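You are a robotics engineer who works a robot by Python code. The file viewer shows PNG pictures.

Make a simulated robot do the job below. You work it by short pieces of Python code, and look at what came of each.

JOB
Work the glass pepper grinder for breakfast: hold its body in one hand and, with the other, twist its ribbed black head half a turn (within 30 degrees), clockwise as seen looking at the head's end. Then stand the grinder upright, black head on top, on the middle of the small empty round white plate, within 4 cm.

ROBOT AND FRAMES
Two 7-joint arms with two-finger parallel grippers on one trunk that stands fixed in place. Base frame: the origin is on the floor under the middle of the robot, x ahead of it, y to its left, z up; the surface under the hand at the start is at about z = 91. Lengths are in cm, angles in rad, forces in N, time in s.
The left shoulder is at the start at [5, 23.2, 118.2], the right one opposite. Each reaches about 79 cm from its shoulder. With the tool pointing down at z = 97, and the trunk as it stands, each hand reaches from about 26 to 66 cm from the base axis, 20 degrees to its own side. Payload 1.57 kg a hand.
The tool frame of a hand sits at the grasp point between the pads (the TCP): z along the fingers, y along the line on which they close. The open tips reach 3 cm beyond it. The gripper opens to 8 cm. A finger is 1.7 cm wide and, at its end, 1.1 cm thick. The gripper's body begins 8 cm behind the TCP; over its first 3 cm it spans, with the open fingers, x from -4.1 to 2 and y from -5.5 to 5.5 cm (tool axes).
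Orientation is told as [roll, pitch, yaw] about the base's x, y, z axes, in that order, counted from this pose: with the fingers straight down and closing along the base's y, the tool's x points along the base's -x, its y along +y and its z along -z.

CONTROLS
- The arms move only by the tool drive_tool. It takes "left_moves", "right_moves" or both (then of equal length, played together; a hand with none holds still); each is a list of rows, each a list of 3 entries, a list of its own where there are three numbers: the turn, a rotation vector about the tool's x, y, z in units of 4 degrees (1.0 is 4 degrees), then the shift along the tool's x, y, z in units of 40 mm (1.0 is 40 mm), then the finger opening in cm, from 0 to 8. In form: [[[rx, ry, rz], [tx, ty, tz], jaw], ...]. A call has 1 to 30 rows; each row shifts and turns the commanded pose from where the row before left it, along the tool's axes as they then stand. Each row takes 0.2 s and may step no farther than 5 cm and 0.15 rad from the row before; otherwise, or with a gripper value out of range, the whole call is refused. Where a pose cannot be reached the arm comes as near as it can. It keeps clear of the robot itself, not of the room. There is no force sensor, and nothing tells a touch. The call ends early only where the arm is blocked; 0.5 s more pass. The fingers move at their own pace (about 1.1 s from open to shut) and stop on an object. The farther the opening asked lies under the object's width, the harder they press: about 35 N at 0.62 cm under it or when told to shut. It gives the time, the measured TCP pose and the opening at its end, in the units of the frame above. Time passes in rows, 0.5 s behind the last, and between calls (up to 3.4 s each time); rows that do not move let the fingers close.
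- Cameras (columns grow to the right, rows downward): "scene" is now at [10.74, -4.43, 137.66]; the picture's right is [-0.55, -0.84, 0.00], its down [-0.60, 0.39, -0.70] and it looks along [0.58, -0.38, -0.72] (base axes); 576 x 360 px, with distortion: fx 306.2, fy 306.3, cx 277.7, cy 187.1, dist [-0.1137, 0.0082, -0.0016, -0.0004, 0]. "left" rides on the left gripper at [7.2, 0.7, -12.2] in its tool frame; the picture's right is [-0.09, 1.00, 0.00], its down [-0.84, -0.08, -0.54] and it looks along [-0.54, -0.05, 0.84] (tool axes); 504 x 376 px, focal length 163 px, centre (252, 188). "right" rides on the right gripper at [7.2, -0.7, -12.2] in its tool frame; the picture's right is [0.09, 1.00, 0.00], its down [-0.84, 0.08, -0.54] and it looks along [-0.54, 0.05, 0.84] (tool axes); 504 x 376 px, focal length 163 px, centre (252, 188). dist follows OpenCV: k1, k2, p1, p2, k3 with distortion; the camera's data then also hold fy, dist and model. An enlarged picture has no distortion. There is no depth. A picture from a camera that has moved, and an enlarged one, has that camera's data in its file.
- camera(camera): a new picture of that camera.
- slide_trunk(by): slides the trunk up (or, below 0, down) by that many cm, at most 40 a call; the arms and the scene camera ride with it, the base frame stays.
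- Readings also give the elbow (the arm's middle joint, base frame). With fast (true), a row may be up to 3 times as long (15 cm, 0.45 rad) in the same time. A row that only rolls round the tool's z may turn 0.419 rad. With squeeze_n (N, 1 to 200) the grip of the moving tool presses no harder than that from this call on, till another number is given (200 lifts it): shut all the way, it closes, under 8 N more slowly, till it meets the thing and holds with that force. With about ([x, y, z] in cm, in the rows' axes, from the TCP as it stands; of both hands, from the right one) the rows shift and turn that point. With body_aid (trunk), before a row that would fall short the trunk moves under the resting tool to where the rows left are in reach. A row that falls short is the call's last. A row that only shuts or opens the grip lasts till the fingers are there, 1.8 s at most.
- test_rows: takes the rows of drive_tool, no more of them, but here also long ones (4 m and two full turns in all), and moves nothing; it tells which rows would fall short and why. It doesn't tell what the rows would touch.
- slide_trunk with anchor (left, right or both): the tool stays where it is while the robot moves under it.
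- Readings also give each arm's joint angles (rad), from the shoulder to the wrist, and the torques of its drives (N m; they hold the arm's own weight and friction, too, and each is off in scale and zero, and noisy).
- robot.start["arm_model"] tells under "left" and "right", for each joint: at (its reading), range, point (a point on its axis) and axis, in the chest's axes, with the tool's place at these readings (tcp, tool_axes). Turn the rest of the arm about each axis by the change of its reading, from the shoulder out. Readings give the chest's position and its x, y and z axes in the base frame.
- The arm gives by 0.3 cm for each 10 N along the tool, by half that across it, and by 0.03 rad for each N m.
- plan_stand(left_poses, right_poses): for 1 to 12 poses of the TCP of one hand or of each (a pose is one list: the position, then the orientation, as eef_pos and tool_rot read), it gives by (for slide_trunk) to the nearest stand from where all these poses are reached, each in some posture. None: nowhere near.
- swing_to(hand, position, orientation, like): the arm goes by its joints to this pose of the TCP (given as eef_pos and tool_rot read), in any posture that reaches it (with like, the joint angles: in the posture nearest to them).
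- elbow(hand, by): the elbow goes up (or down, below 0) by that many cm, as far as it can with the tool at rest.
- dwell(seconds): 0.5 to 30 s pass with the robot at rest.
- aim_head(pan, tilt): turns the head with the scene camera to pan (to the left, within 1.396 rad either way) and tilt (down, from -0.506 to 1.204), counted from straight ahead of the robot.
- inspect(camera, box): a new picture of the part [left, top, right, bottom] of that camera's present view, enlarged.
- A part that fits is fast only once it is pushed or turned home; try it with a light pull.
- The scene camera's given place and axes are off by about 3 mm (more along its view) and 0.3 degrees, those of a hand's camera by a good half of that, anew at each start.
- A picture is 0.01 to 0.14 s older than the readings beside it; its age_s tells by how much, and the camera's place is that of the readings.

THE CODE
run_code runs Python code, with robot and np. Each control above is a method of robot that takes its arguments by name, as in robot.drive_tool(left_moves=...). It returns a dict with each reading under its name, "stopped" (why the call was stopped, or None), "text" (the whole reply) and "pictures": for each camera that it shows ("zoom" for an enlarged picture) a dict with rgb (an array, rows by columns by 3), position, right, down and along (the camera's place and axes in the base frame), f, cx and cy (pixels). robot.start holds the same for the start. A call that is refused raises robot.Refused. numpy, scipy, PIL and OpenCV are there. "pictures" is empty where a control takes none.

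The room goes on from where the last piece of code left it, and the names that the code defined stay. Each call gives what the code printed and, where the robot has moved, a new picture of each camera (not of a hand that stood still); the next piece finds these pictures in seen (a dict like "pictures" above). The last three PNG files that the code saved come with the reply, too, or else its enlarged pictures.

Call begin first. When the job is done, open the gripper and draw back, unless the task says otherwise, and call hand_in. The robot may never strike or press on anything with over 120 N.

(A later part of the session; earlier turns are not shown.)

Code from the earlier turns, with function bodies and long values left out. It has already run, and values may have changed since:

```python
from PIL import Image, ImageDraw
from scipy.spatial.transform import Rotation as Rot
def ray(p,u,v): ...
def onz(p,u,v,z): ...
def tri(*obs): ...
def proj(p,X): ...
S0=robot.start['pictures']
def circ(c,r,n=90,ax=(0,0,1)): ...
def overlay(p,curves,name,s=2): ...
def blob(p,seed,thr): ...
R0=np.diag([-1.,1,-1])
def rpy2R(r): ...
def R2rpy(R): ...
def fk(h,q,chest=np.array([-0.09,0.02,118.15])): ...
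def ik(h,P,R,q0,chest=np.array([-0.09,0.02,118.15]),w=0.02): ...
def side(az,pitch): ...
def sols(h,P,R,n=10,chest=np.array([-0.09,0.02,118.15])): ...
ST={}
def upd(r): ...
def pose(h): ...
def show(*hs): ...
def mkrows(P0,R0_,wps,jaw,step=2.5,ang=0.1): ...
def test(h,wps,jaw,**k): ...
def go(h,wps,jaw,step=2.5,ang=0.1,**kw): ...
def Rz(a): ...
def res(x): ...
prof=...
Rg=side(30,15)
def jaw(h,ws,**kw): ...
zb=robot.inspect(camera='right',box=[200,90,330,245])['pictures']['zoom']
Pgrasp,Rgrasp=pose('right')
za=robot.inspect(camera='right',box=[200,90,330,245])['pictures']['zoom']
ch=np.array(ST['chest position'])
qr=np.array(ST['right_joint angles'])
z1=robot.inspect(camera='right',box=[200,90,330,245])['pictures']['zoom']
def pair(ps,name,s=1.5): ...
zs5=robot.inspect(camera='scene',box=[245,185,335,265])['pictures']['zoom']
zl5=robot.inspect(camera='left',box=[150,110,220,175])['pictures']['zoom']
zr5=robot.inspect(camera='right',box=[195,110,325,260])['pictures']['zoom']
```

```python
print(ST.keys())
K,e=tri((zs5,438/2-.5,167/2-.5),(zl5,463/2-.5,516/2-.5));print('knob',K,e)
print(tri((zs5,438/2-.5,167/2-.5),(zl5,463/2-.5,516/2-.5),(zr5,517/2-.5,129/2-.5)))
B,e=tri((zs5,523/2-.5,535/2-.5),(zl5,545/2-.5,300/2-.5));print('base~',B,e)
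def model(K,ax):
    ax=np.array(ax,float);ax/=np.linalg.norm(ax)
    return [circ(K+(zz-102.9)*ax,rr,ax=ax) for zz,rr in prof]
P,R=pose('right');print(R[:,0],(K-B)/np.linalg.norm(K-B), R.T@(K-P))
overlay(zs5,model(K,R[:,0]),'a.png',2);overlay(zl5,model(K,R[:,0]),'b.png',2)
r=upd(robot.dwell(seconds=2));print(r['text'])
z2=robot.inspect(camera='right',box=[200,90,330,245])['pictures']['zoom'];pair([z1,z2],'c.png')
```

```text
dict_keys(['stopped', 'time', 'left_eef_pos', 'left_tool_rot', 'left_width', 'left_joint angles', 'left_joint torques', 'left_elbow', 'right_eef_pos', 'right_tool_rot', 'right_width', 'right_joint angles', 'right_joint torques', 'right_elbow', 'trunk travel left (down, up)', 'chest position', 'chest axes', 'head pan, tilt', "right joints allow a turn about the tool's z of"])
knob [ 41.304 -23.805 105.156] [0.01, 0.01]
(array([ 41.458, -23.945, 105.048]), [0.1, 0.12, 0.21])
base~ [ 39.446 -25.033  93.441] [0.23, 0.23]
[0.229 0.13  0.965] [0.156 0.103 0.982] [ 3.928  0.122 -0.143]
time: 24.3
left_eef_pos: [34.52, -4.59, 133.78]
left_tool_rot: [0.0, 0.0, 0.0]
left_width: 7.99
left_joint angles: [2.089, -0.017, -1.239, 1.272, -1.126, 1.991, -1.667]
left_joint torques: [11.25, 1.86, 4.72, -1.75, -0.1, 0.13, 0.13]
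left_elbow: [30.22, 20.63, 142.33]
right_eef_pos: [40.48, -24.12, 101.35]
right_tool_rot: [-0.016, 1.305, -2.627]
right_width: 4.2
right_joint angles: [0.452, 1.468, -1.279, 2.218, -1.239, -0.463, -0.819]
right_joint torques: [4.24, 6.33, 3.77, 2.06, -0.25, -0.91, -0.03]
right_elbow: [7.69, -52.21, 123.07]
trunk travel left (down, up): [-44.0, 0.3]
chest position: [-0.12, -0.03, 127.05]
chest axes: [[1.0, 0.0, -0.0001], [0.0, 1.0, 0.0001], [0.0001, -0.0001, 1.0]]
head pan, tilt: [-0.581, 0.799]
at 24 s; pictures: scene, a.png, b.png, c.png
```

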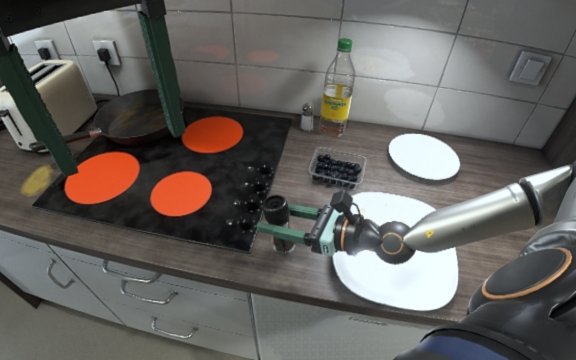

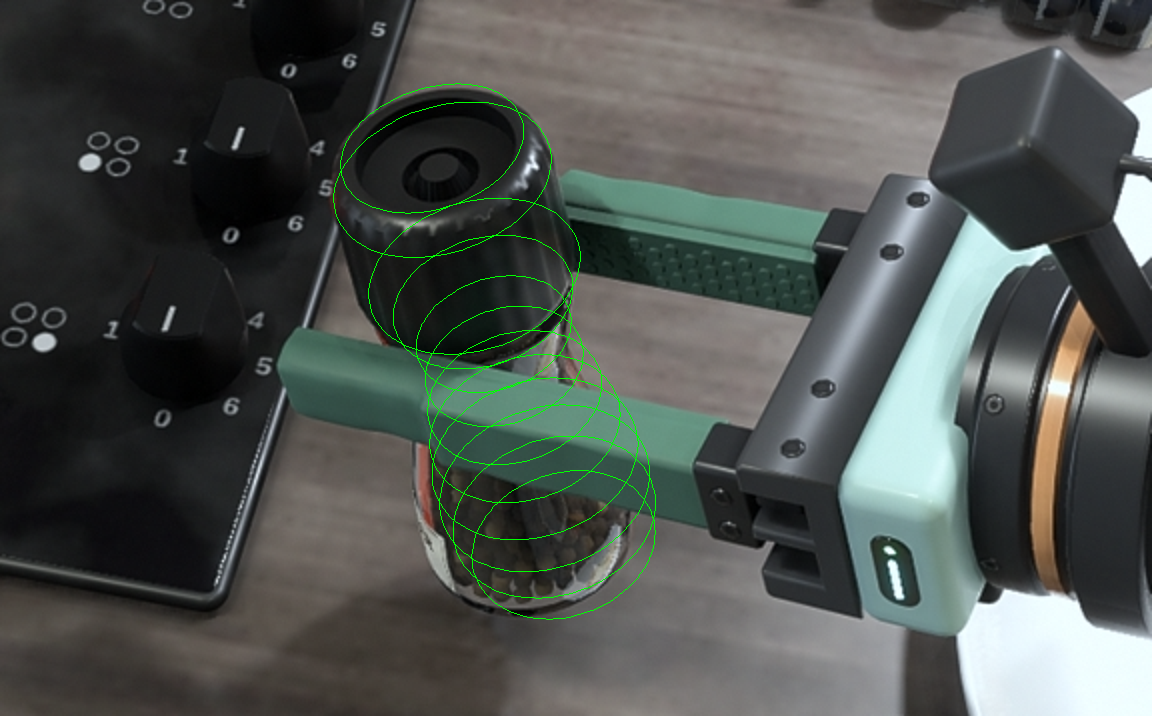

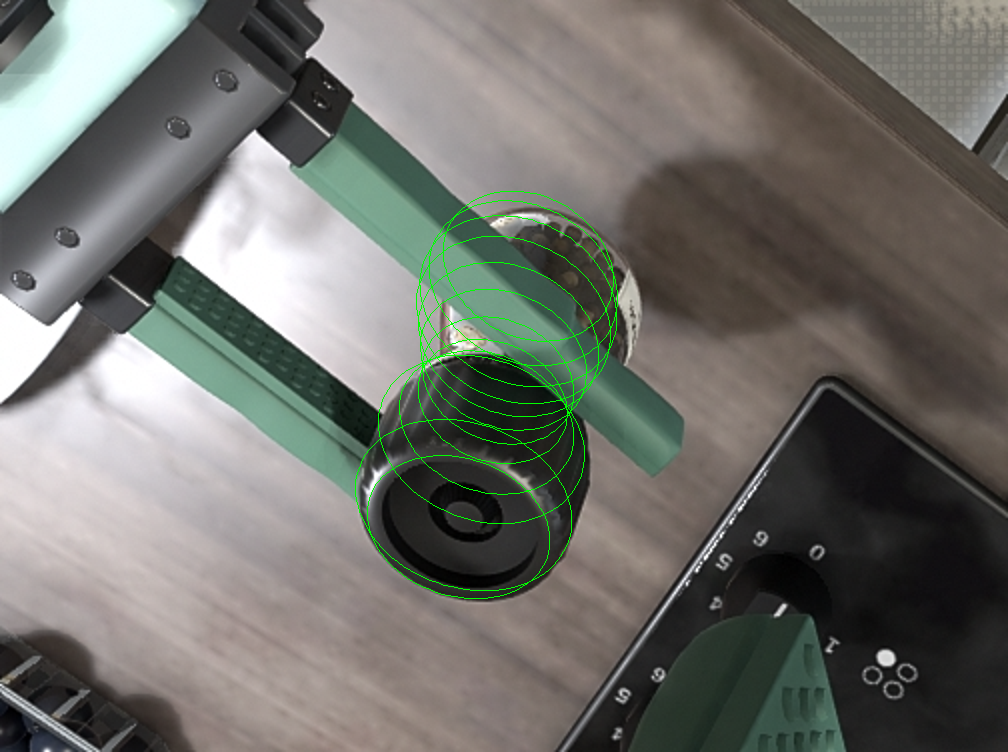

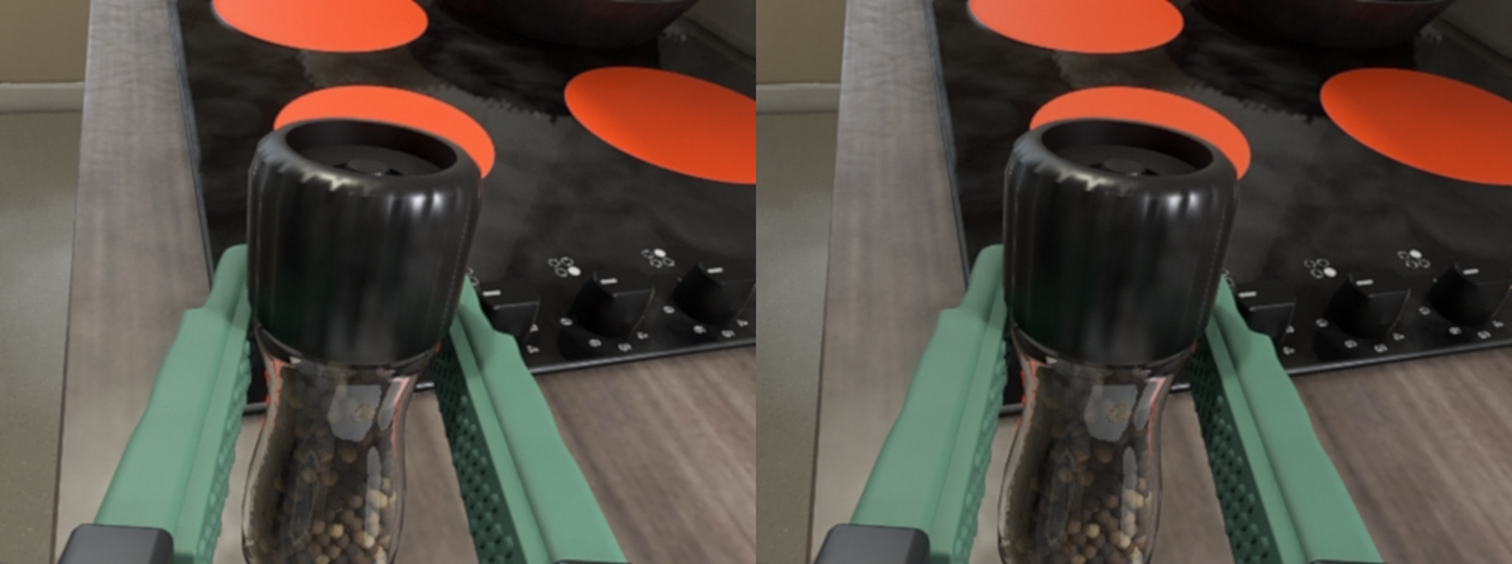

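```python
print(ST["right joints allow a turn about the tool's z of"])
def axis(az,t):
    az,t=np.radians([az,t]);return np.array([np.cos(az)*np.sin(t),np.sin(az)*np.sin(t),np.cos(t)])
ax=axis(30,10.5)
cv=lambda K,ax:[m for i,m in enumerate(model(K,ax)) if i in(0,1,2,3,9,10,11)]
a=overlay(zs5,cv(K,ax),None,2).crop((300,60,700,680));b=overlay(zl5,cv(K,ax),None,2).crop((320,100,720,720))
Image.fromarray(np.hstack([np.array(a),np.array(b)])).resize((1400,1085),Image.BICUBIC).save('a.png')
# sandwich plate rim: fit plane height from two start views
def contour(p,seed,thr):
    return blob(p,seed,thr)
cA=blob(S0['scene'],(440,240),190);cB=blob(S0['left'],(40,60),190)
from scipy.spatial import cKDTree
for zz in (92,92.5,93,93.5,94,94.5):
    A=np.array([onz(S0['scene'],u,v,zz) for u,v in cA]);B_=np.array([onz(S0['left'],u,v,zz) for u,v in cB])
    print(zz,np.median(cKDTree(A).query(B_)[0]))
A=np.array([onz(S0['scene'],u,v,93) for u,v in cA]);print(A[::25,:2])
print('sandwich',[onz(S0['scene'],u,v,94.5)[:2] for u,v in((357,205),(372,180),(418,200),(400,224))])
```

```text
[3.84, -2.094]
92 0.3599793844710018
92.5 0.2514699967479221
93 0.17104256883063118
93.5 0.15472277975459406
94 0.19239694281397418
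94.5 0.2805372938555973
[[ 41.884 -49.138]
 [ 40.585 -41.327]
 [ 36.086 -35.681]
 [ 31.693 -31.584]
 [ 26.69  -29.702]
 [ 22.184 -30.924]
 [ 18.788 -33.264]
 [ 15.768 -35.974]
 [ 13.155 -39.266]
 [ 12.072 -44.759]
 [ 14.445 -50.055]
 [ 18.326 -54.418]
 [ 23.234 -58.731]
 [ 29.919 -59.859]
 [ 34.747 -57.129]
 [ 38.789 -53.31 ]]
sandwich [array([ 33.744, -37.322]), array([ 36.969, -44.601]), array([ 27.986, -48.24 ]), array([ 26.055, -40.725])]
at 24 s; pictures: a.png
```

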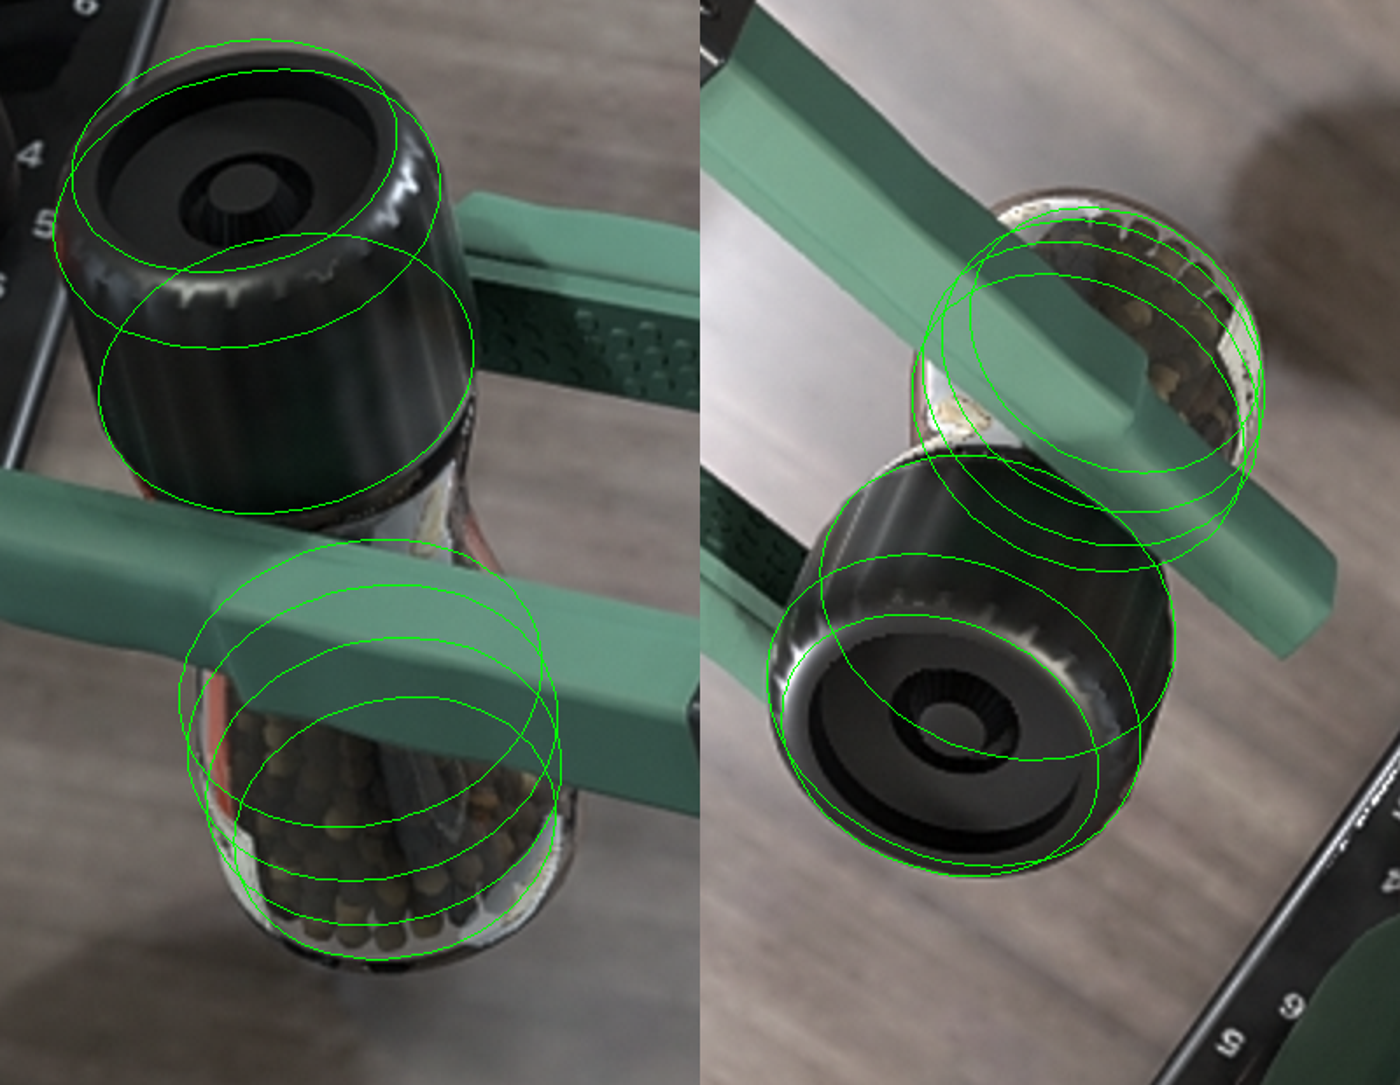

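```python
ax=axis(34,11.2);P,R=pose('right')
Kt=R.T@(K-P);axt=R.T@ax
def upright(ax):
    v=np.cross(ax,[0,0,1.]);return Rot.from_rotvec(v/np.linalg.norm(v)*np.arcsin(np.linalg.norm(v))).as_matrix()
Rs=upright(ax)@R
Ktarget=np.array([40.0,-23.0,102.9])
Ps=Ktarget-Rs@Kt;print(Ps,Rs[:,2])
wps=[(Ps+[0,0,2.2],Rs),(Ps+[0,0,0.7],Rs)]
r=test('right',wps,0)
if 'short' not in r['text']:
    r=go('right',wps,0,step=0.5,ang=0.03);print(r['text'])
    z3=robot.inspect(camera='right',box=[200,90,330,245])['pictures']['zoom'];pair([z2,z3],'c.png')
    zs6=robot.inspect(camera='scene',box=[235,190,325,270])['pictures']['zoom']
    zl6=robot.inspect(camera='left',box=[155,105,225,170])['pictures']['zoom']
    P,R=pose('right')
    overlay(zs6,cv(P+R@Kt,R@axt),'a.png',2);overlay(zl6,cv(P+R@Kt,R@axt),'b.png',2)
```

```text
[ 39.803 -22.892  98.999] [ 0.859  0.507 -0.071]
3 every row is in reach
right err [0.147 0.182 0.021] [ 0.085 -0.318 -0.059]
time: 26.7
left_eef_pos: [34.52, -4.59, 133.78]
left_tool_rot: [0.0, 0.0, 0.0]
left_width: 7.99
left_joint angles: [2.089, -0.017, -1.239, 1.272, -1.126, 1.991, -1.667]
left_joint torques: [11.22, 1.63, 4.99, -1.86, -0.07, 0.05, 0.14]
left_elbow: [30.22, 20.63, 142.33]
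right_eef_pos: [39.95, -22.71, 99.72]
right_tool_rot: [-0.225, 1.504, -2.835]
right_width: 4.2
right_joint angles: [0.36, 1.328, -1.328, 2.087, -1.62, -0.702, -0.583]
right_joint torques: [3.81, 6.39, 3.24, 2.22, -0.34, -1.16, 0.03]
right_elbow: [8.83, -51.44, 118.88]
right joints allow a turn about the tool's z of: [3.491, -2.269]
trunk travel left (down, up): [-44.0, 0.3]
chest position: [-0.12, -0.03, 127.05]
chest axes: [[1.0, 0.0, -0.0001], [0.0, 1.0, 0.0001], [0.0001, -0.0001, 1.0]]
head pan, tilt: [-0.581, 0.799]
at 27 s; pictures: scene, right, c.png, a.png, b.png
```

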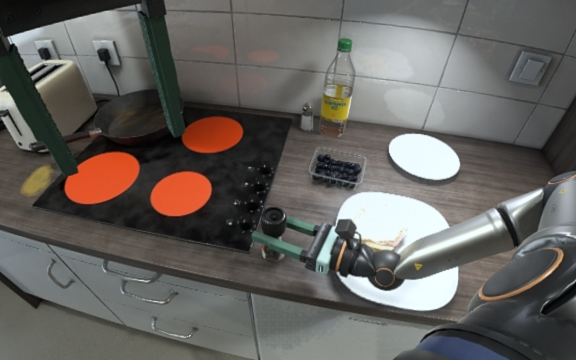

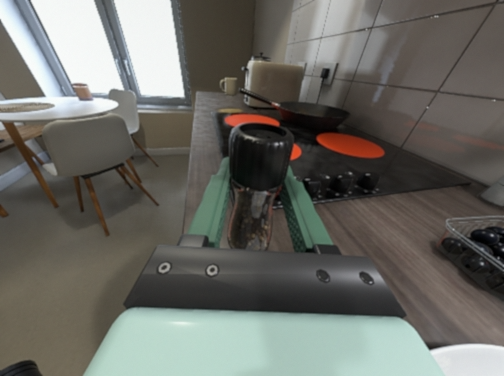

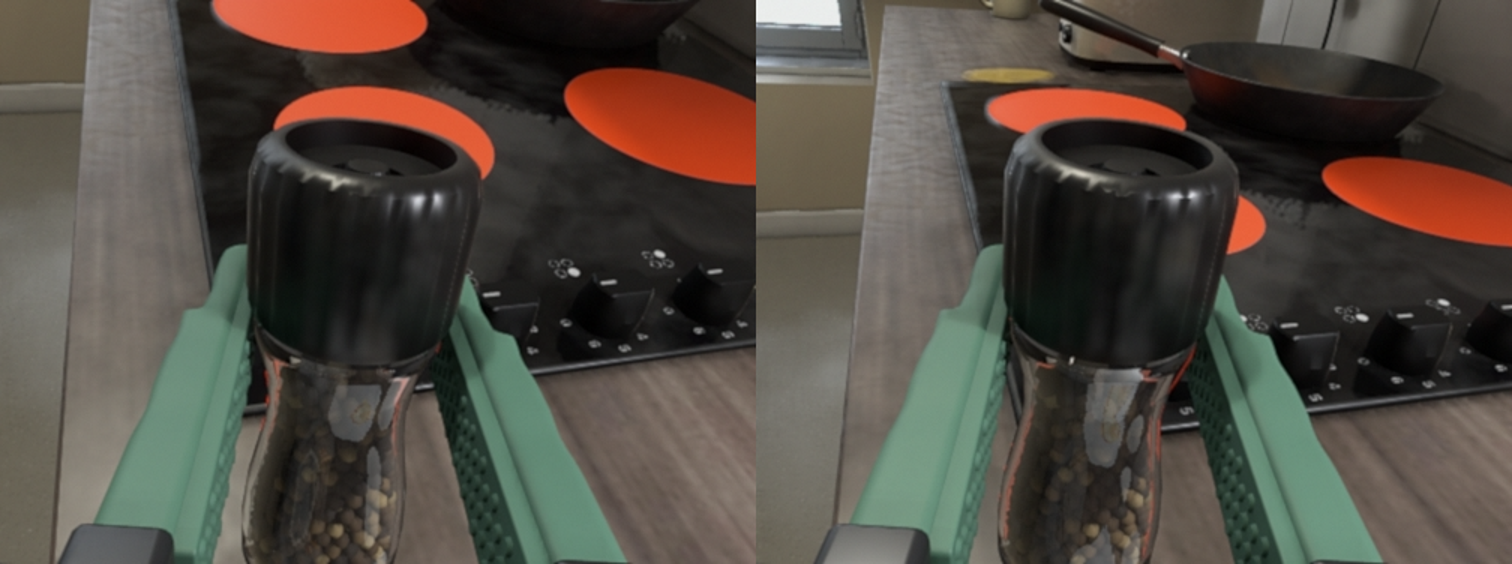

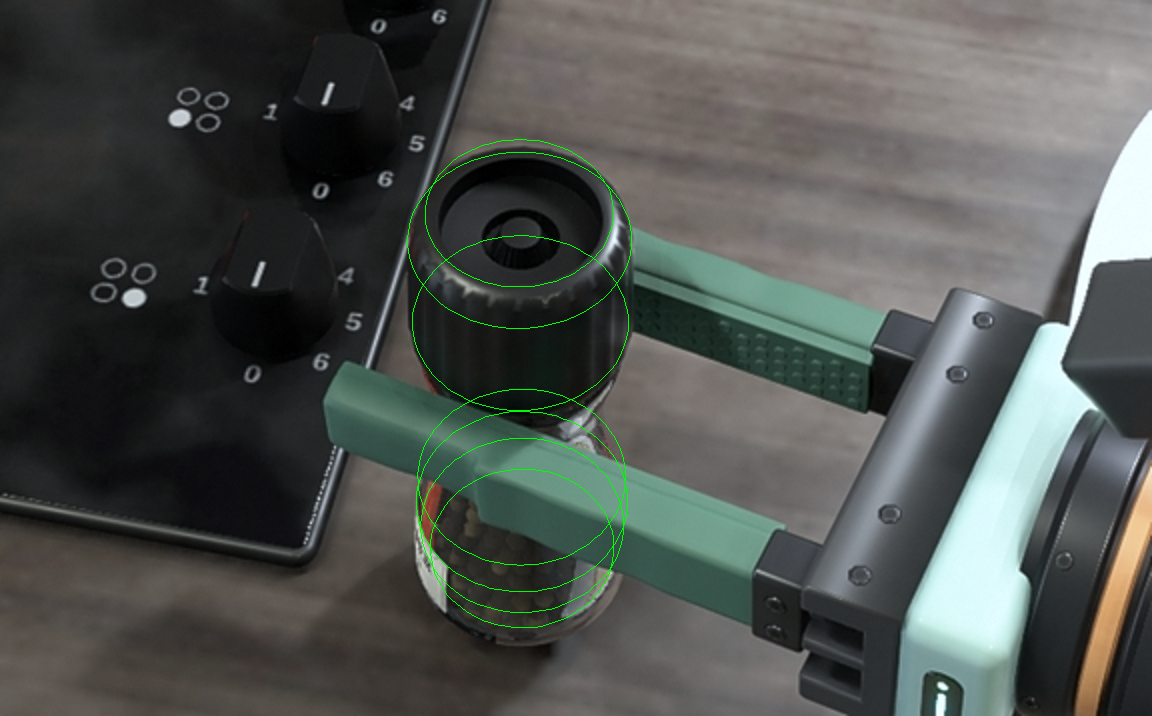

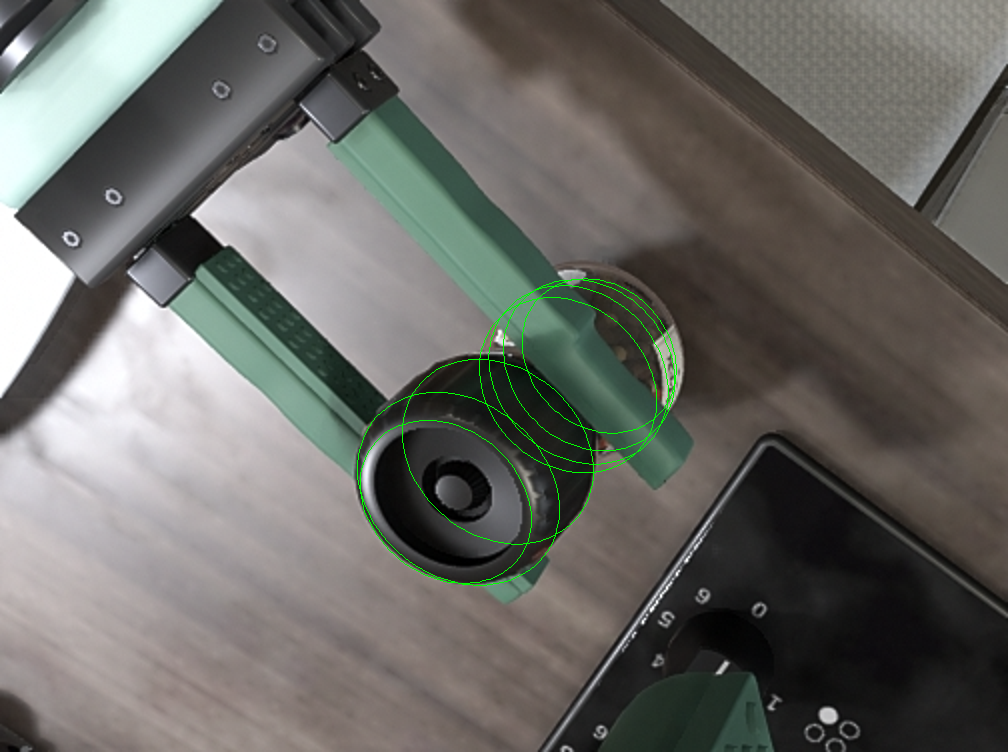

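```python
P,R=pose('right')
Rfix=Rot.from_rotvec(np.radians(1.2)*np.array([0.55,0.83,0])*1).as_matrix()
print('tilt fix moves base by',Rfix@np.array([0,0,-8.])-np.array([0,0,-8.]))
```

```text
tilt fix moves base by [-0.139  0.092  0.002]
at 27 s; pictures: none, as the robot has not moved
```

```python
Rfix=Rot.from_rotvec(np.radians(-1.3)*np.array([0.55,0.83,0])).as_matrix()
r=go('right',[([P[0],P[1],99.2],Rfix@R)],0,step=0.25,ang=0.02);show('right')
r=go('right',[([P[0],P[1],98.9],Rfix@R)],0,step=0.15,ang=0.02);show('right')
z4=robot.inspect(camera='right',box=[200,90,330,245])['pictures']['zoom'];pair([z3,z4],'c.png')
zs6=robot.inspect(camera='scene',box=[235,190,325,270])['pictures']['zoom']
zl6=robot.inspect(camera='left',box=[155,105,225,170])['pictures']['zoom']
P,R=pose('right');print(P+R@Kt)
overlay(zs6,cv(P+R@Kt,[0,0,1]),'a.png',2);overlay(zl6,cv(P+R@Kt,[0,0,1]),'b.png',2)
```

```text
right err [-0.18 -0.11  0.08] [-0.127 -0.147 -0.018]
t 27.7 stopped None chest [-0.12, -0.03, 127.05]
right [ 39.77 -22.82  99.28] z [ 0.861  0.505 -0.054] x [0.042 0.035 0.998] w 4.2 
   q [0.351, 1.314, -1.335, 2.063, -1.653, -0.721, -0.583] tau [3.99, 5.76, 3.31, 2.27, -0.3, -1.25, -0.09] elb [8.85, -51.13, 118.27]
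right err [ 0.21 -0.04 -0.12] [-0.132 -0.151 -0.018]
t 28.6 stopped None chest [-0.12, -0.02, 127.05]
right [ 40.16 -22.75  98.78] z [ 0.861  0.505 -0.054] x [0.042 0.035 0.998] w 4.2 
   q [0.353, 1.3, -1.333, 2.047, -1.656, -0.719, -0.581] tau [4.59, 6.29, 3.37, 2.31, -0.27, -1.02, 0.0] elb [8.94, -50.92, 117.87]
[ 40.252 -22.806 102.686]
at 29 s; pictures: scene, right, c.png, a.png, b.png
```

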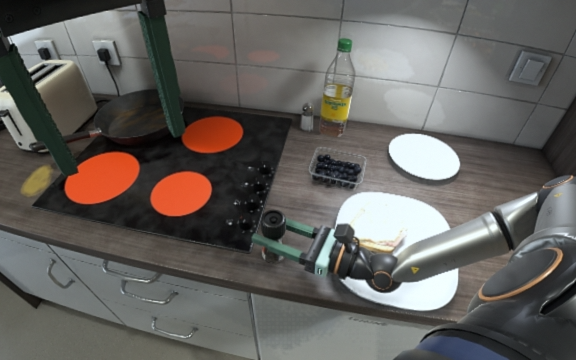

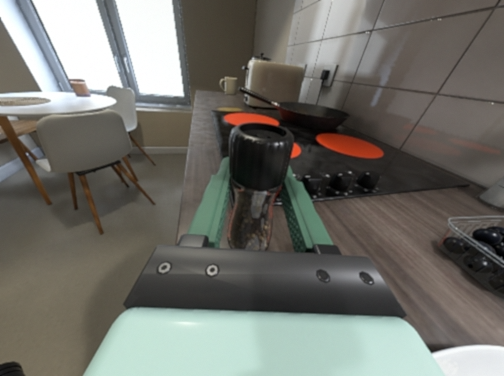

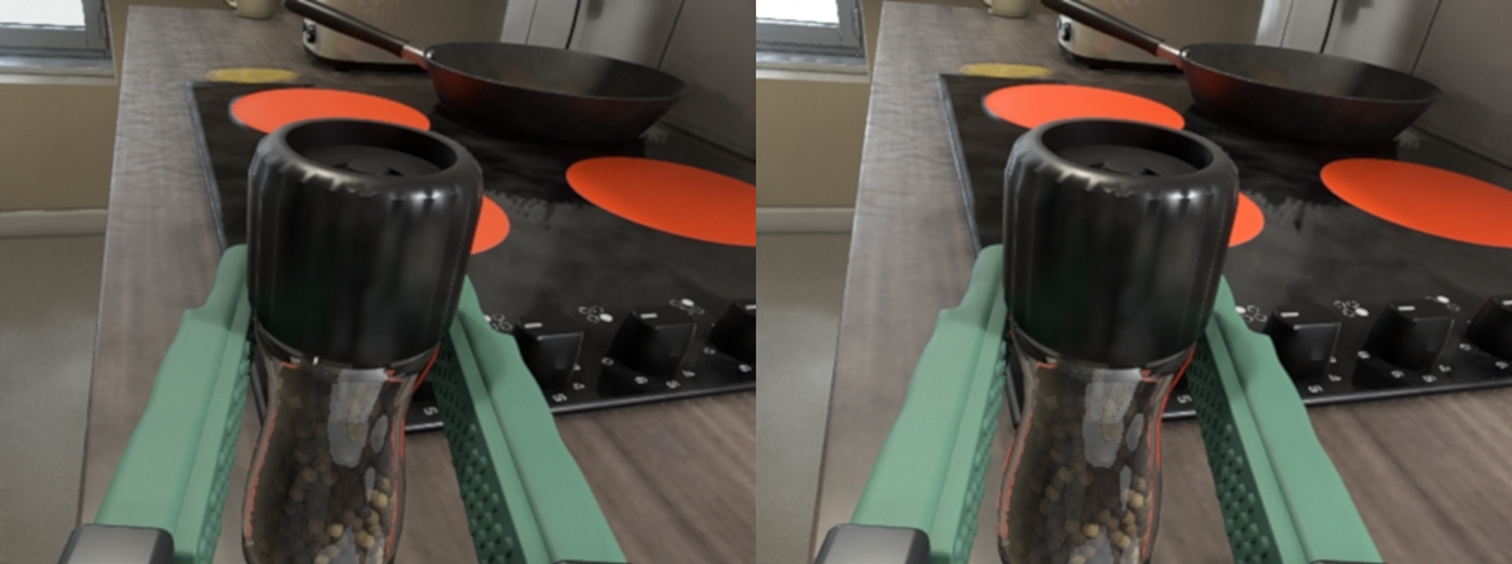

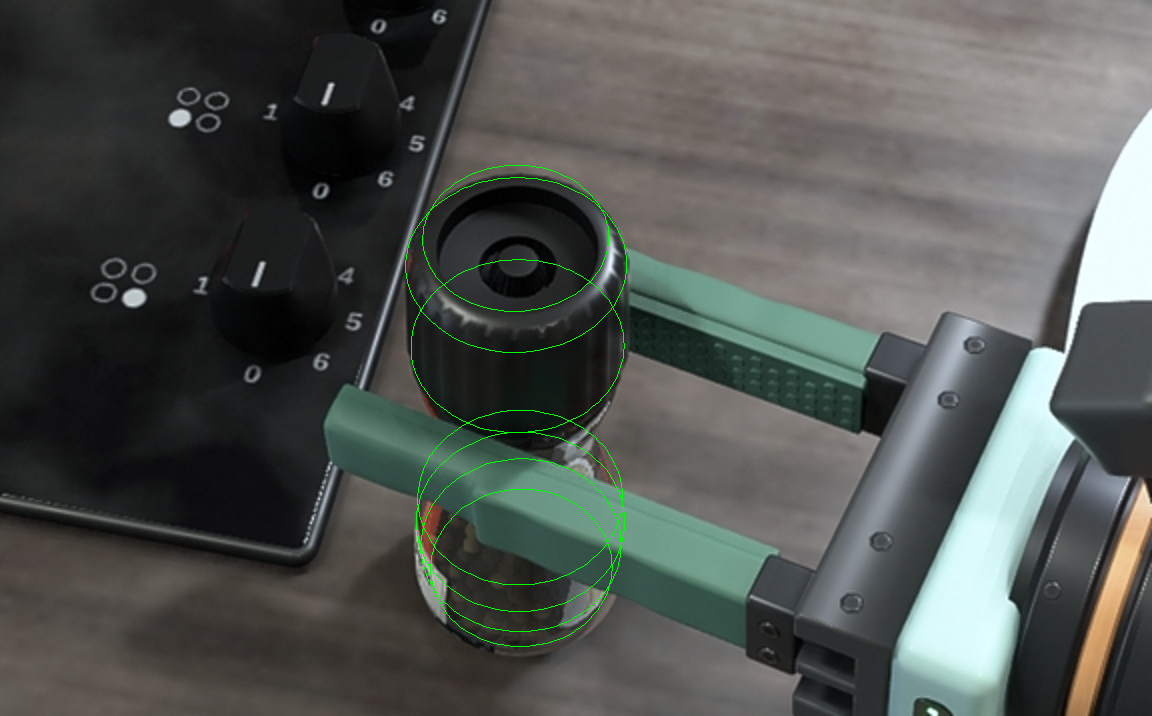

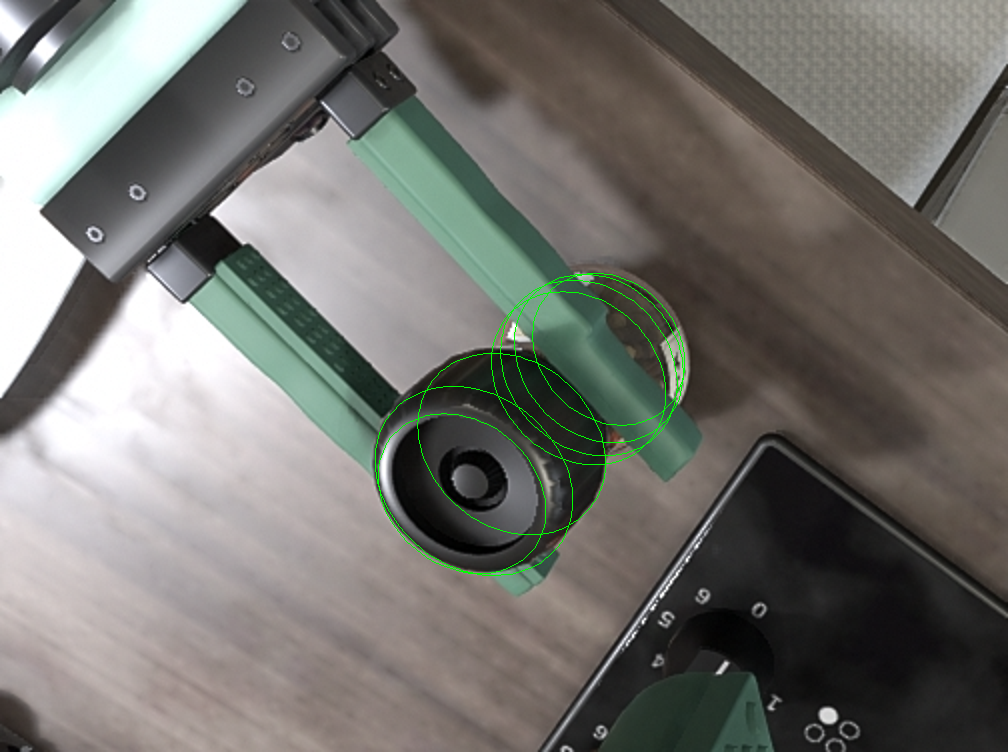

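```python
def nudge(h,d,w,n=1,rv=(0,0,0),**kw):
    P,R=pose(h)
    rows=[[list(map(float,R.T@np.array(rv,float)/4/n)),list(map(float,R.T@np.array(d,float)/4/n)),float(w)]]*n
    return upd(robot.drive_tool(**{h+'_moves':rows},**kw))
for i in range(2):
    nudge('right',[0,0,-0.15],0);print(ST['right_eef_pos'],ST['right_tool_rot'],ST['right_width'],ST['right_joint torques'])
z5=robot.inspect(camera='right',box=[200,90,330,245])['pictures']['zoom'];pair([z4,z5],'c.png')
```

```text
[40.18, -22.67, 98.94] [0.151, 1.516, -2.458] 4.2 [4.32, 6.16, 3.25, 2.37, -0.19, -0.84, -0.08]
[40.19, -22.67, 98.94] [0.149, 1.516, -2.458] 4.2 [3.13, 5.46, 2.21, 1.32, -0.13, -0.26, -0.06]
at 29 s; pictures: scene, c.png
```

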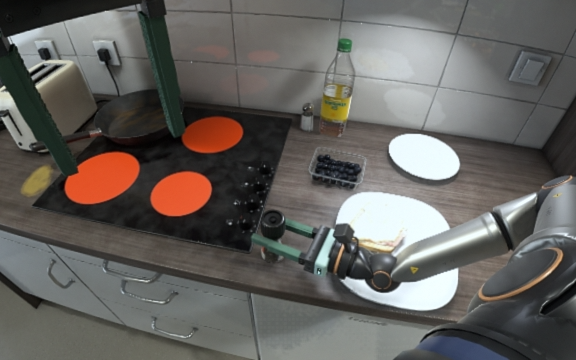

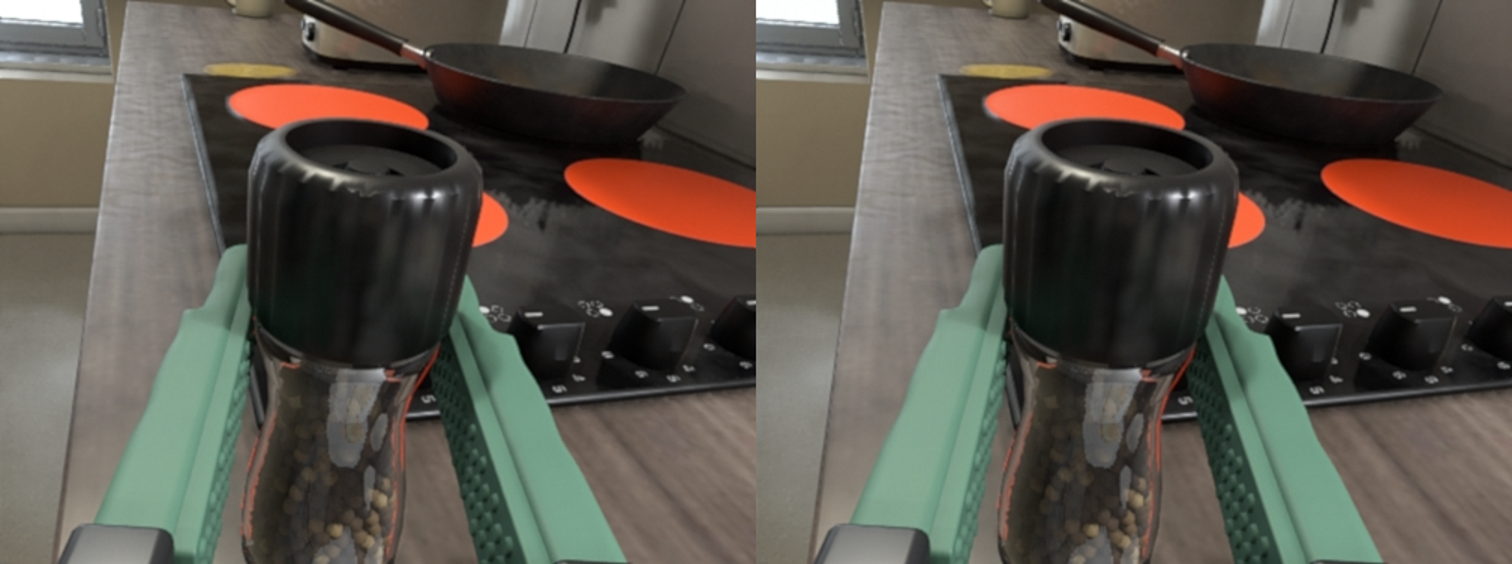

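```python
jaw('right',[4.5,4.9,5.5]);show('right')
z6=robot.inspect(camera='right',box=[200,90,330,245])['pictures']['zoom'];pair([z5,z6],'c.png')
zs7=robot.inspect(camera='scene',box=[235,190,325,270])['pictures']['zoom']
zl7=robot.inspect(camera='left',box=[155,105,225,170])['pictures']['zoom']
overlay(zs7,[],'a.png',2);overlay(zl7,[],'b.png',2)
```

```text
right width 5.53 None
t 30.4 stopped None chest [-0.13, -0.02, 127.05]
right [ 40.01 -22.7   98.51] z [ 0.864  0.501 -0.055] x [0.044 0.034 0.998] w 5.53 
   q [0.346, 1.288, -1.333, 2.042, -1.644, -0.726, -0.597] tau [3.77, 5.65, 2.9, 2.15, -0.23, -0.8, -0.02] elb [8.86, -51.07, 117.76]
at 30 s; pictures: scene, right, c.png, a.png, b.png
```

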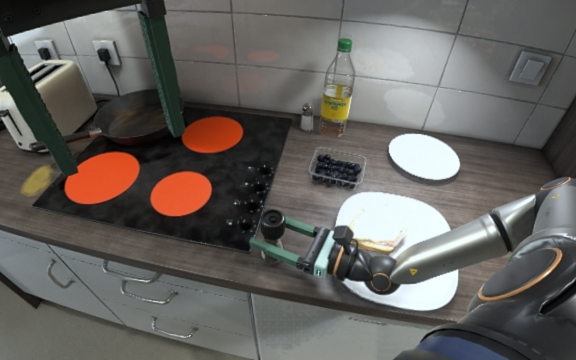

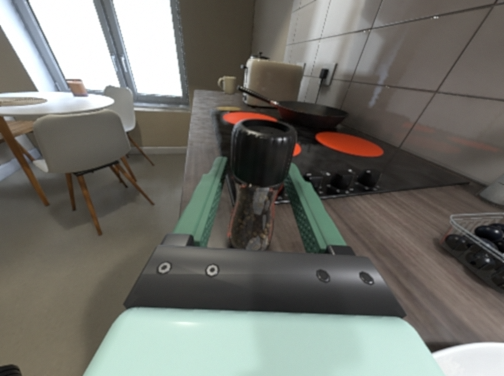

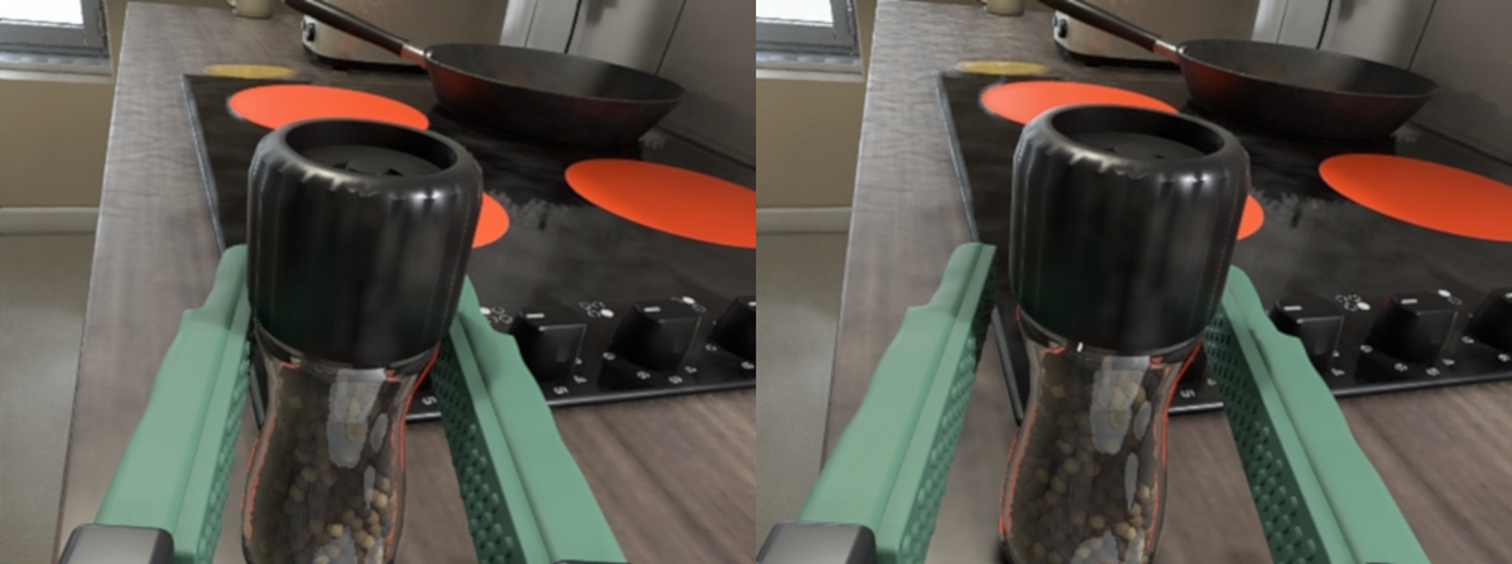

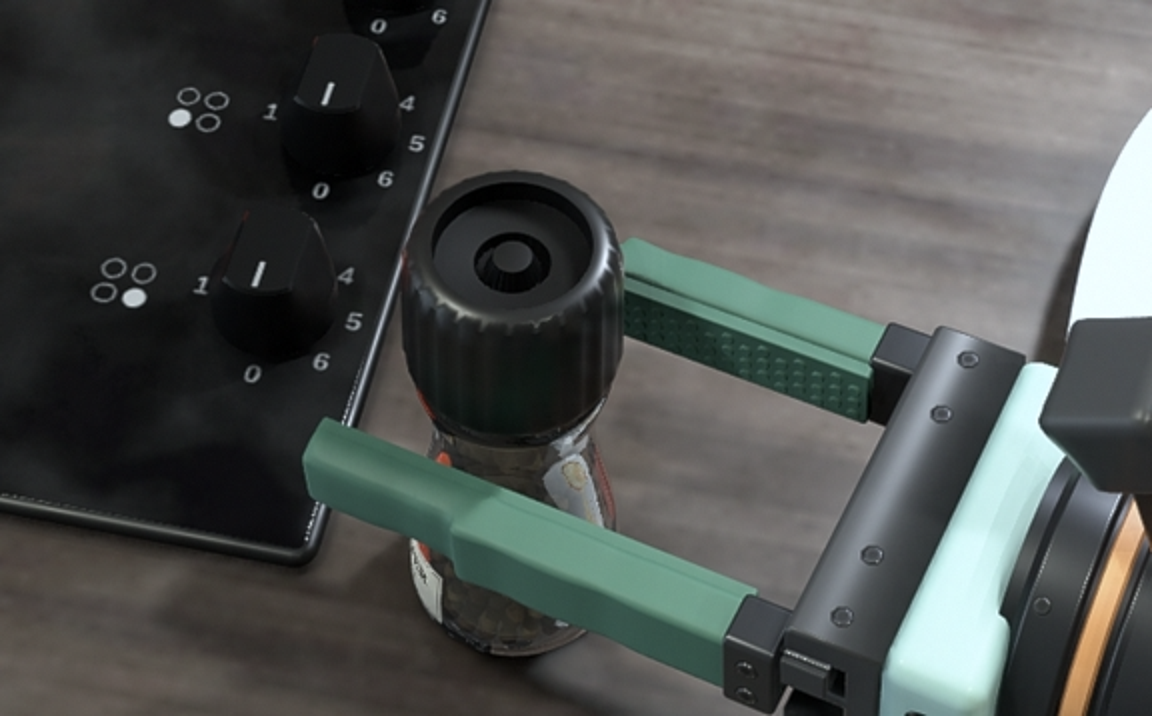

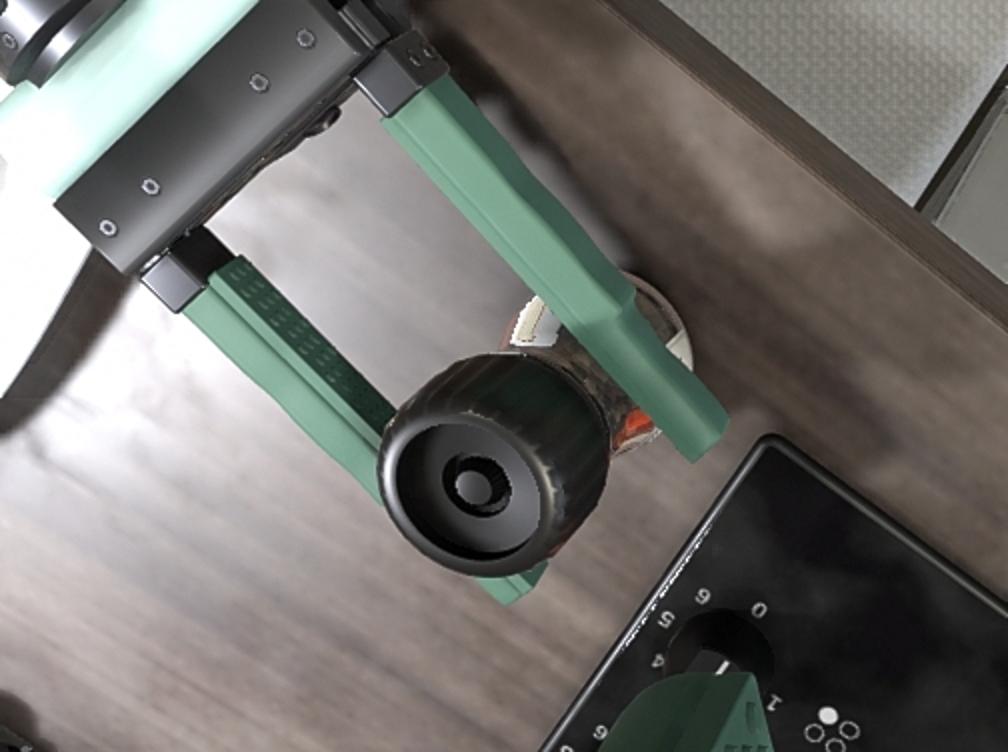

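```python
K,e=tri((zs7,513/2-.5,256/2-.5),(zl7,474/2-.5,488/2-.5));print(K,e)
jaw('right',[6.5])
Rg=side(30,12);G4=np.array([K[0]+0.03,K[1]-0.03,97.4])
go('right',[(G4,Rg)],6.5,step=0.4,ang=0.03)
jaw('right',[5.0]);show('right')
P,R=pose('right');print('knob in tool',R.T@(K-P))
z=robot.inspect(camera='right',box=[200,90,330,245])['pictures']['zoom'];pair([zb,z],'c.png')
```

```text
[ 40.28  -22.759 102.6  ] [0.0, 0.0]
right width 6.52 None
right err [ 0.04  -0.031 -0.11 ] [ 0.194  0.067 -0.136]
right width 5.03 None
t 33.1 stopped None chest [-0.13, -0.02, 127.05]
right [ 40.36 -22.81  97.3 ] z [ 0.848  0.488 -0.207] x [0.181 0.1   0.978] w 5.03 
   q [0.372, 1.321, -1.312, 2.093, -1.422, -0.574, -0.749] tau [3.9, 6.08, 3.06, 2.11, -0.2, -0.71, -0.01] elb [8.61, -51.4, 118.66]
knob in tool [ 5.175 -0.103 -1.142]
at 33 s; pictures: scene, right, c.png
```

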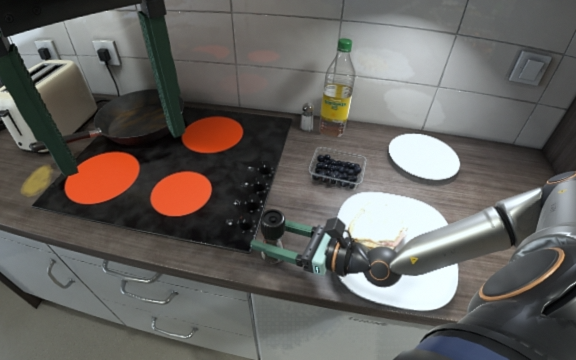

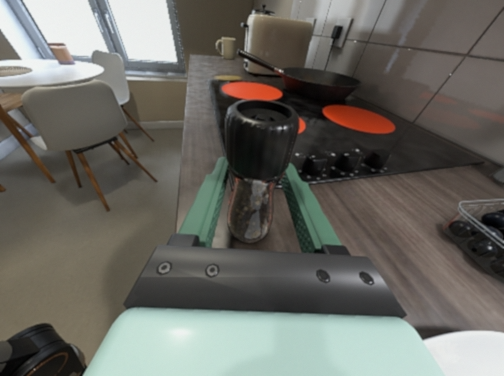

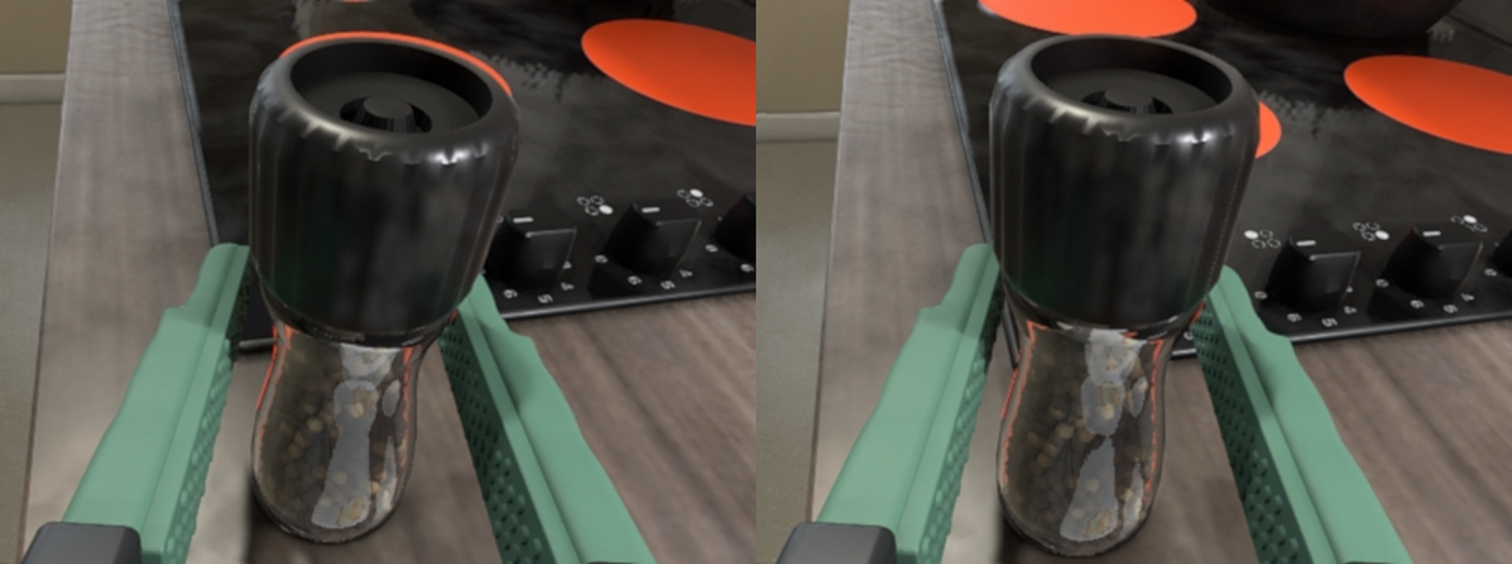

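```python
robot.drive_tool(right_moves=[[[0,0,0],[0,-0.17/4,0],5.0]])
jaw('right',[4.4,4.0,0]);jaw('right',[0,0,0,0,0]);show('right')
Pgrasp,Rgrasp=pose('right')
za=robot.inspect(camera='right',box=[200,90,330,245])['pictures']['zoom']
for d in (0.3,0.3,0.4):
    nudge('right',[0,0,d],0,n=2);print(ST['right_eef_pos'],ST['right_width'],ST['right_joint torques'])
    if ST['right_width']>4.0: break
z=robot.inspect(camera='right',box=[200,90,330,245])['pictures']['zoom'];pair([za,z],'c.png')
```

```text
right width 3.76 None
right width 3.76 None
t 35.9 stopped None chest [-0.13, -0.02, 127.05]
right [ 40.26 -22.74  97.34] z [ 0.848  0.489 -0.207] x [0.181 0.101 0.978] w 3.76 
   q [0.37, 1.321, -1.312, 2.096, -1.421, -0.576, -0.754] tau [3.89, 6.24, 2.99, 1.99, -0.15, -0.71, -0.01] elb [8.61, -51.4, 118.66]
[40.17, -22.82, 97.6] 3.76 [4.69, 6.38, 3.61, 2.51, -0.28, -0.92, -0.05]
[40.16, -22.73, 97.87] 3.76 [4.68, 5.85, 3.58, 2.39, -0.26, -0.91, -0.05]
[40.23, -22.63, 98.35] 3.76 [4.76, 6.44, 3.79, 2.59, -0.24, -0.89, -0.04]
at 38 s; pictures: scene, right, c.png
```

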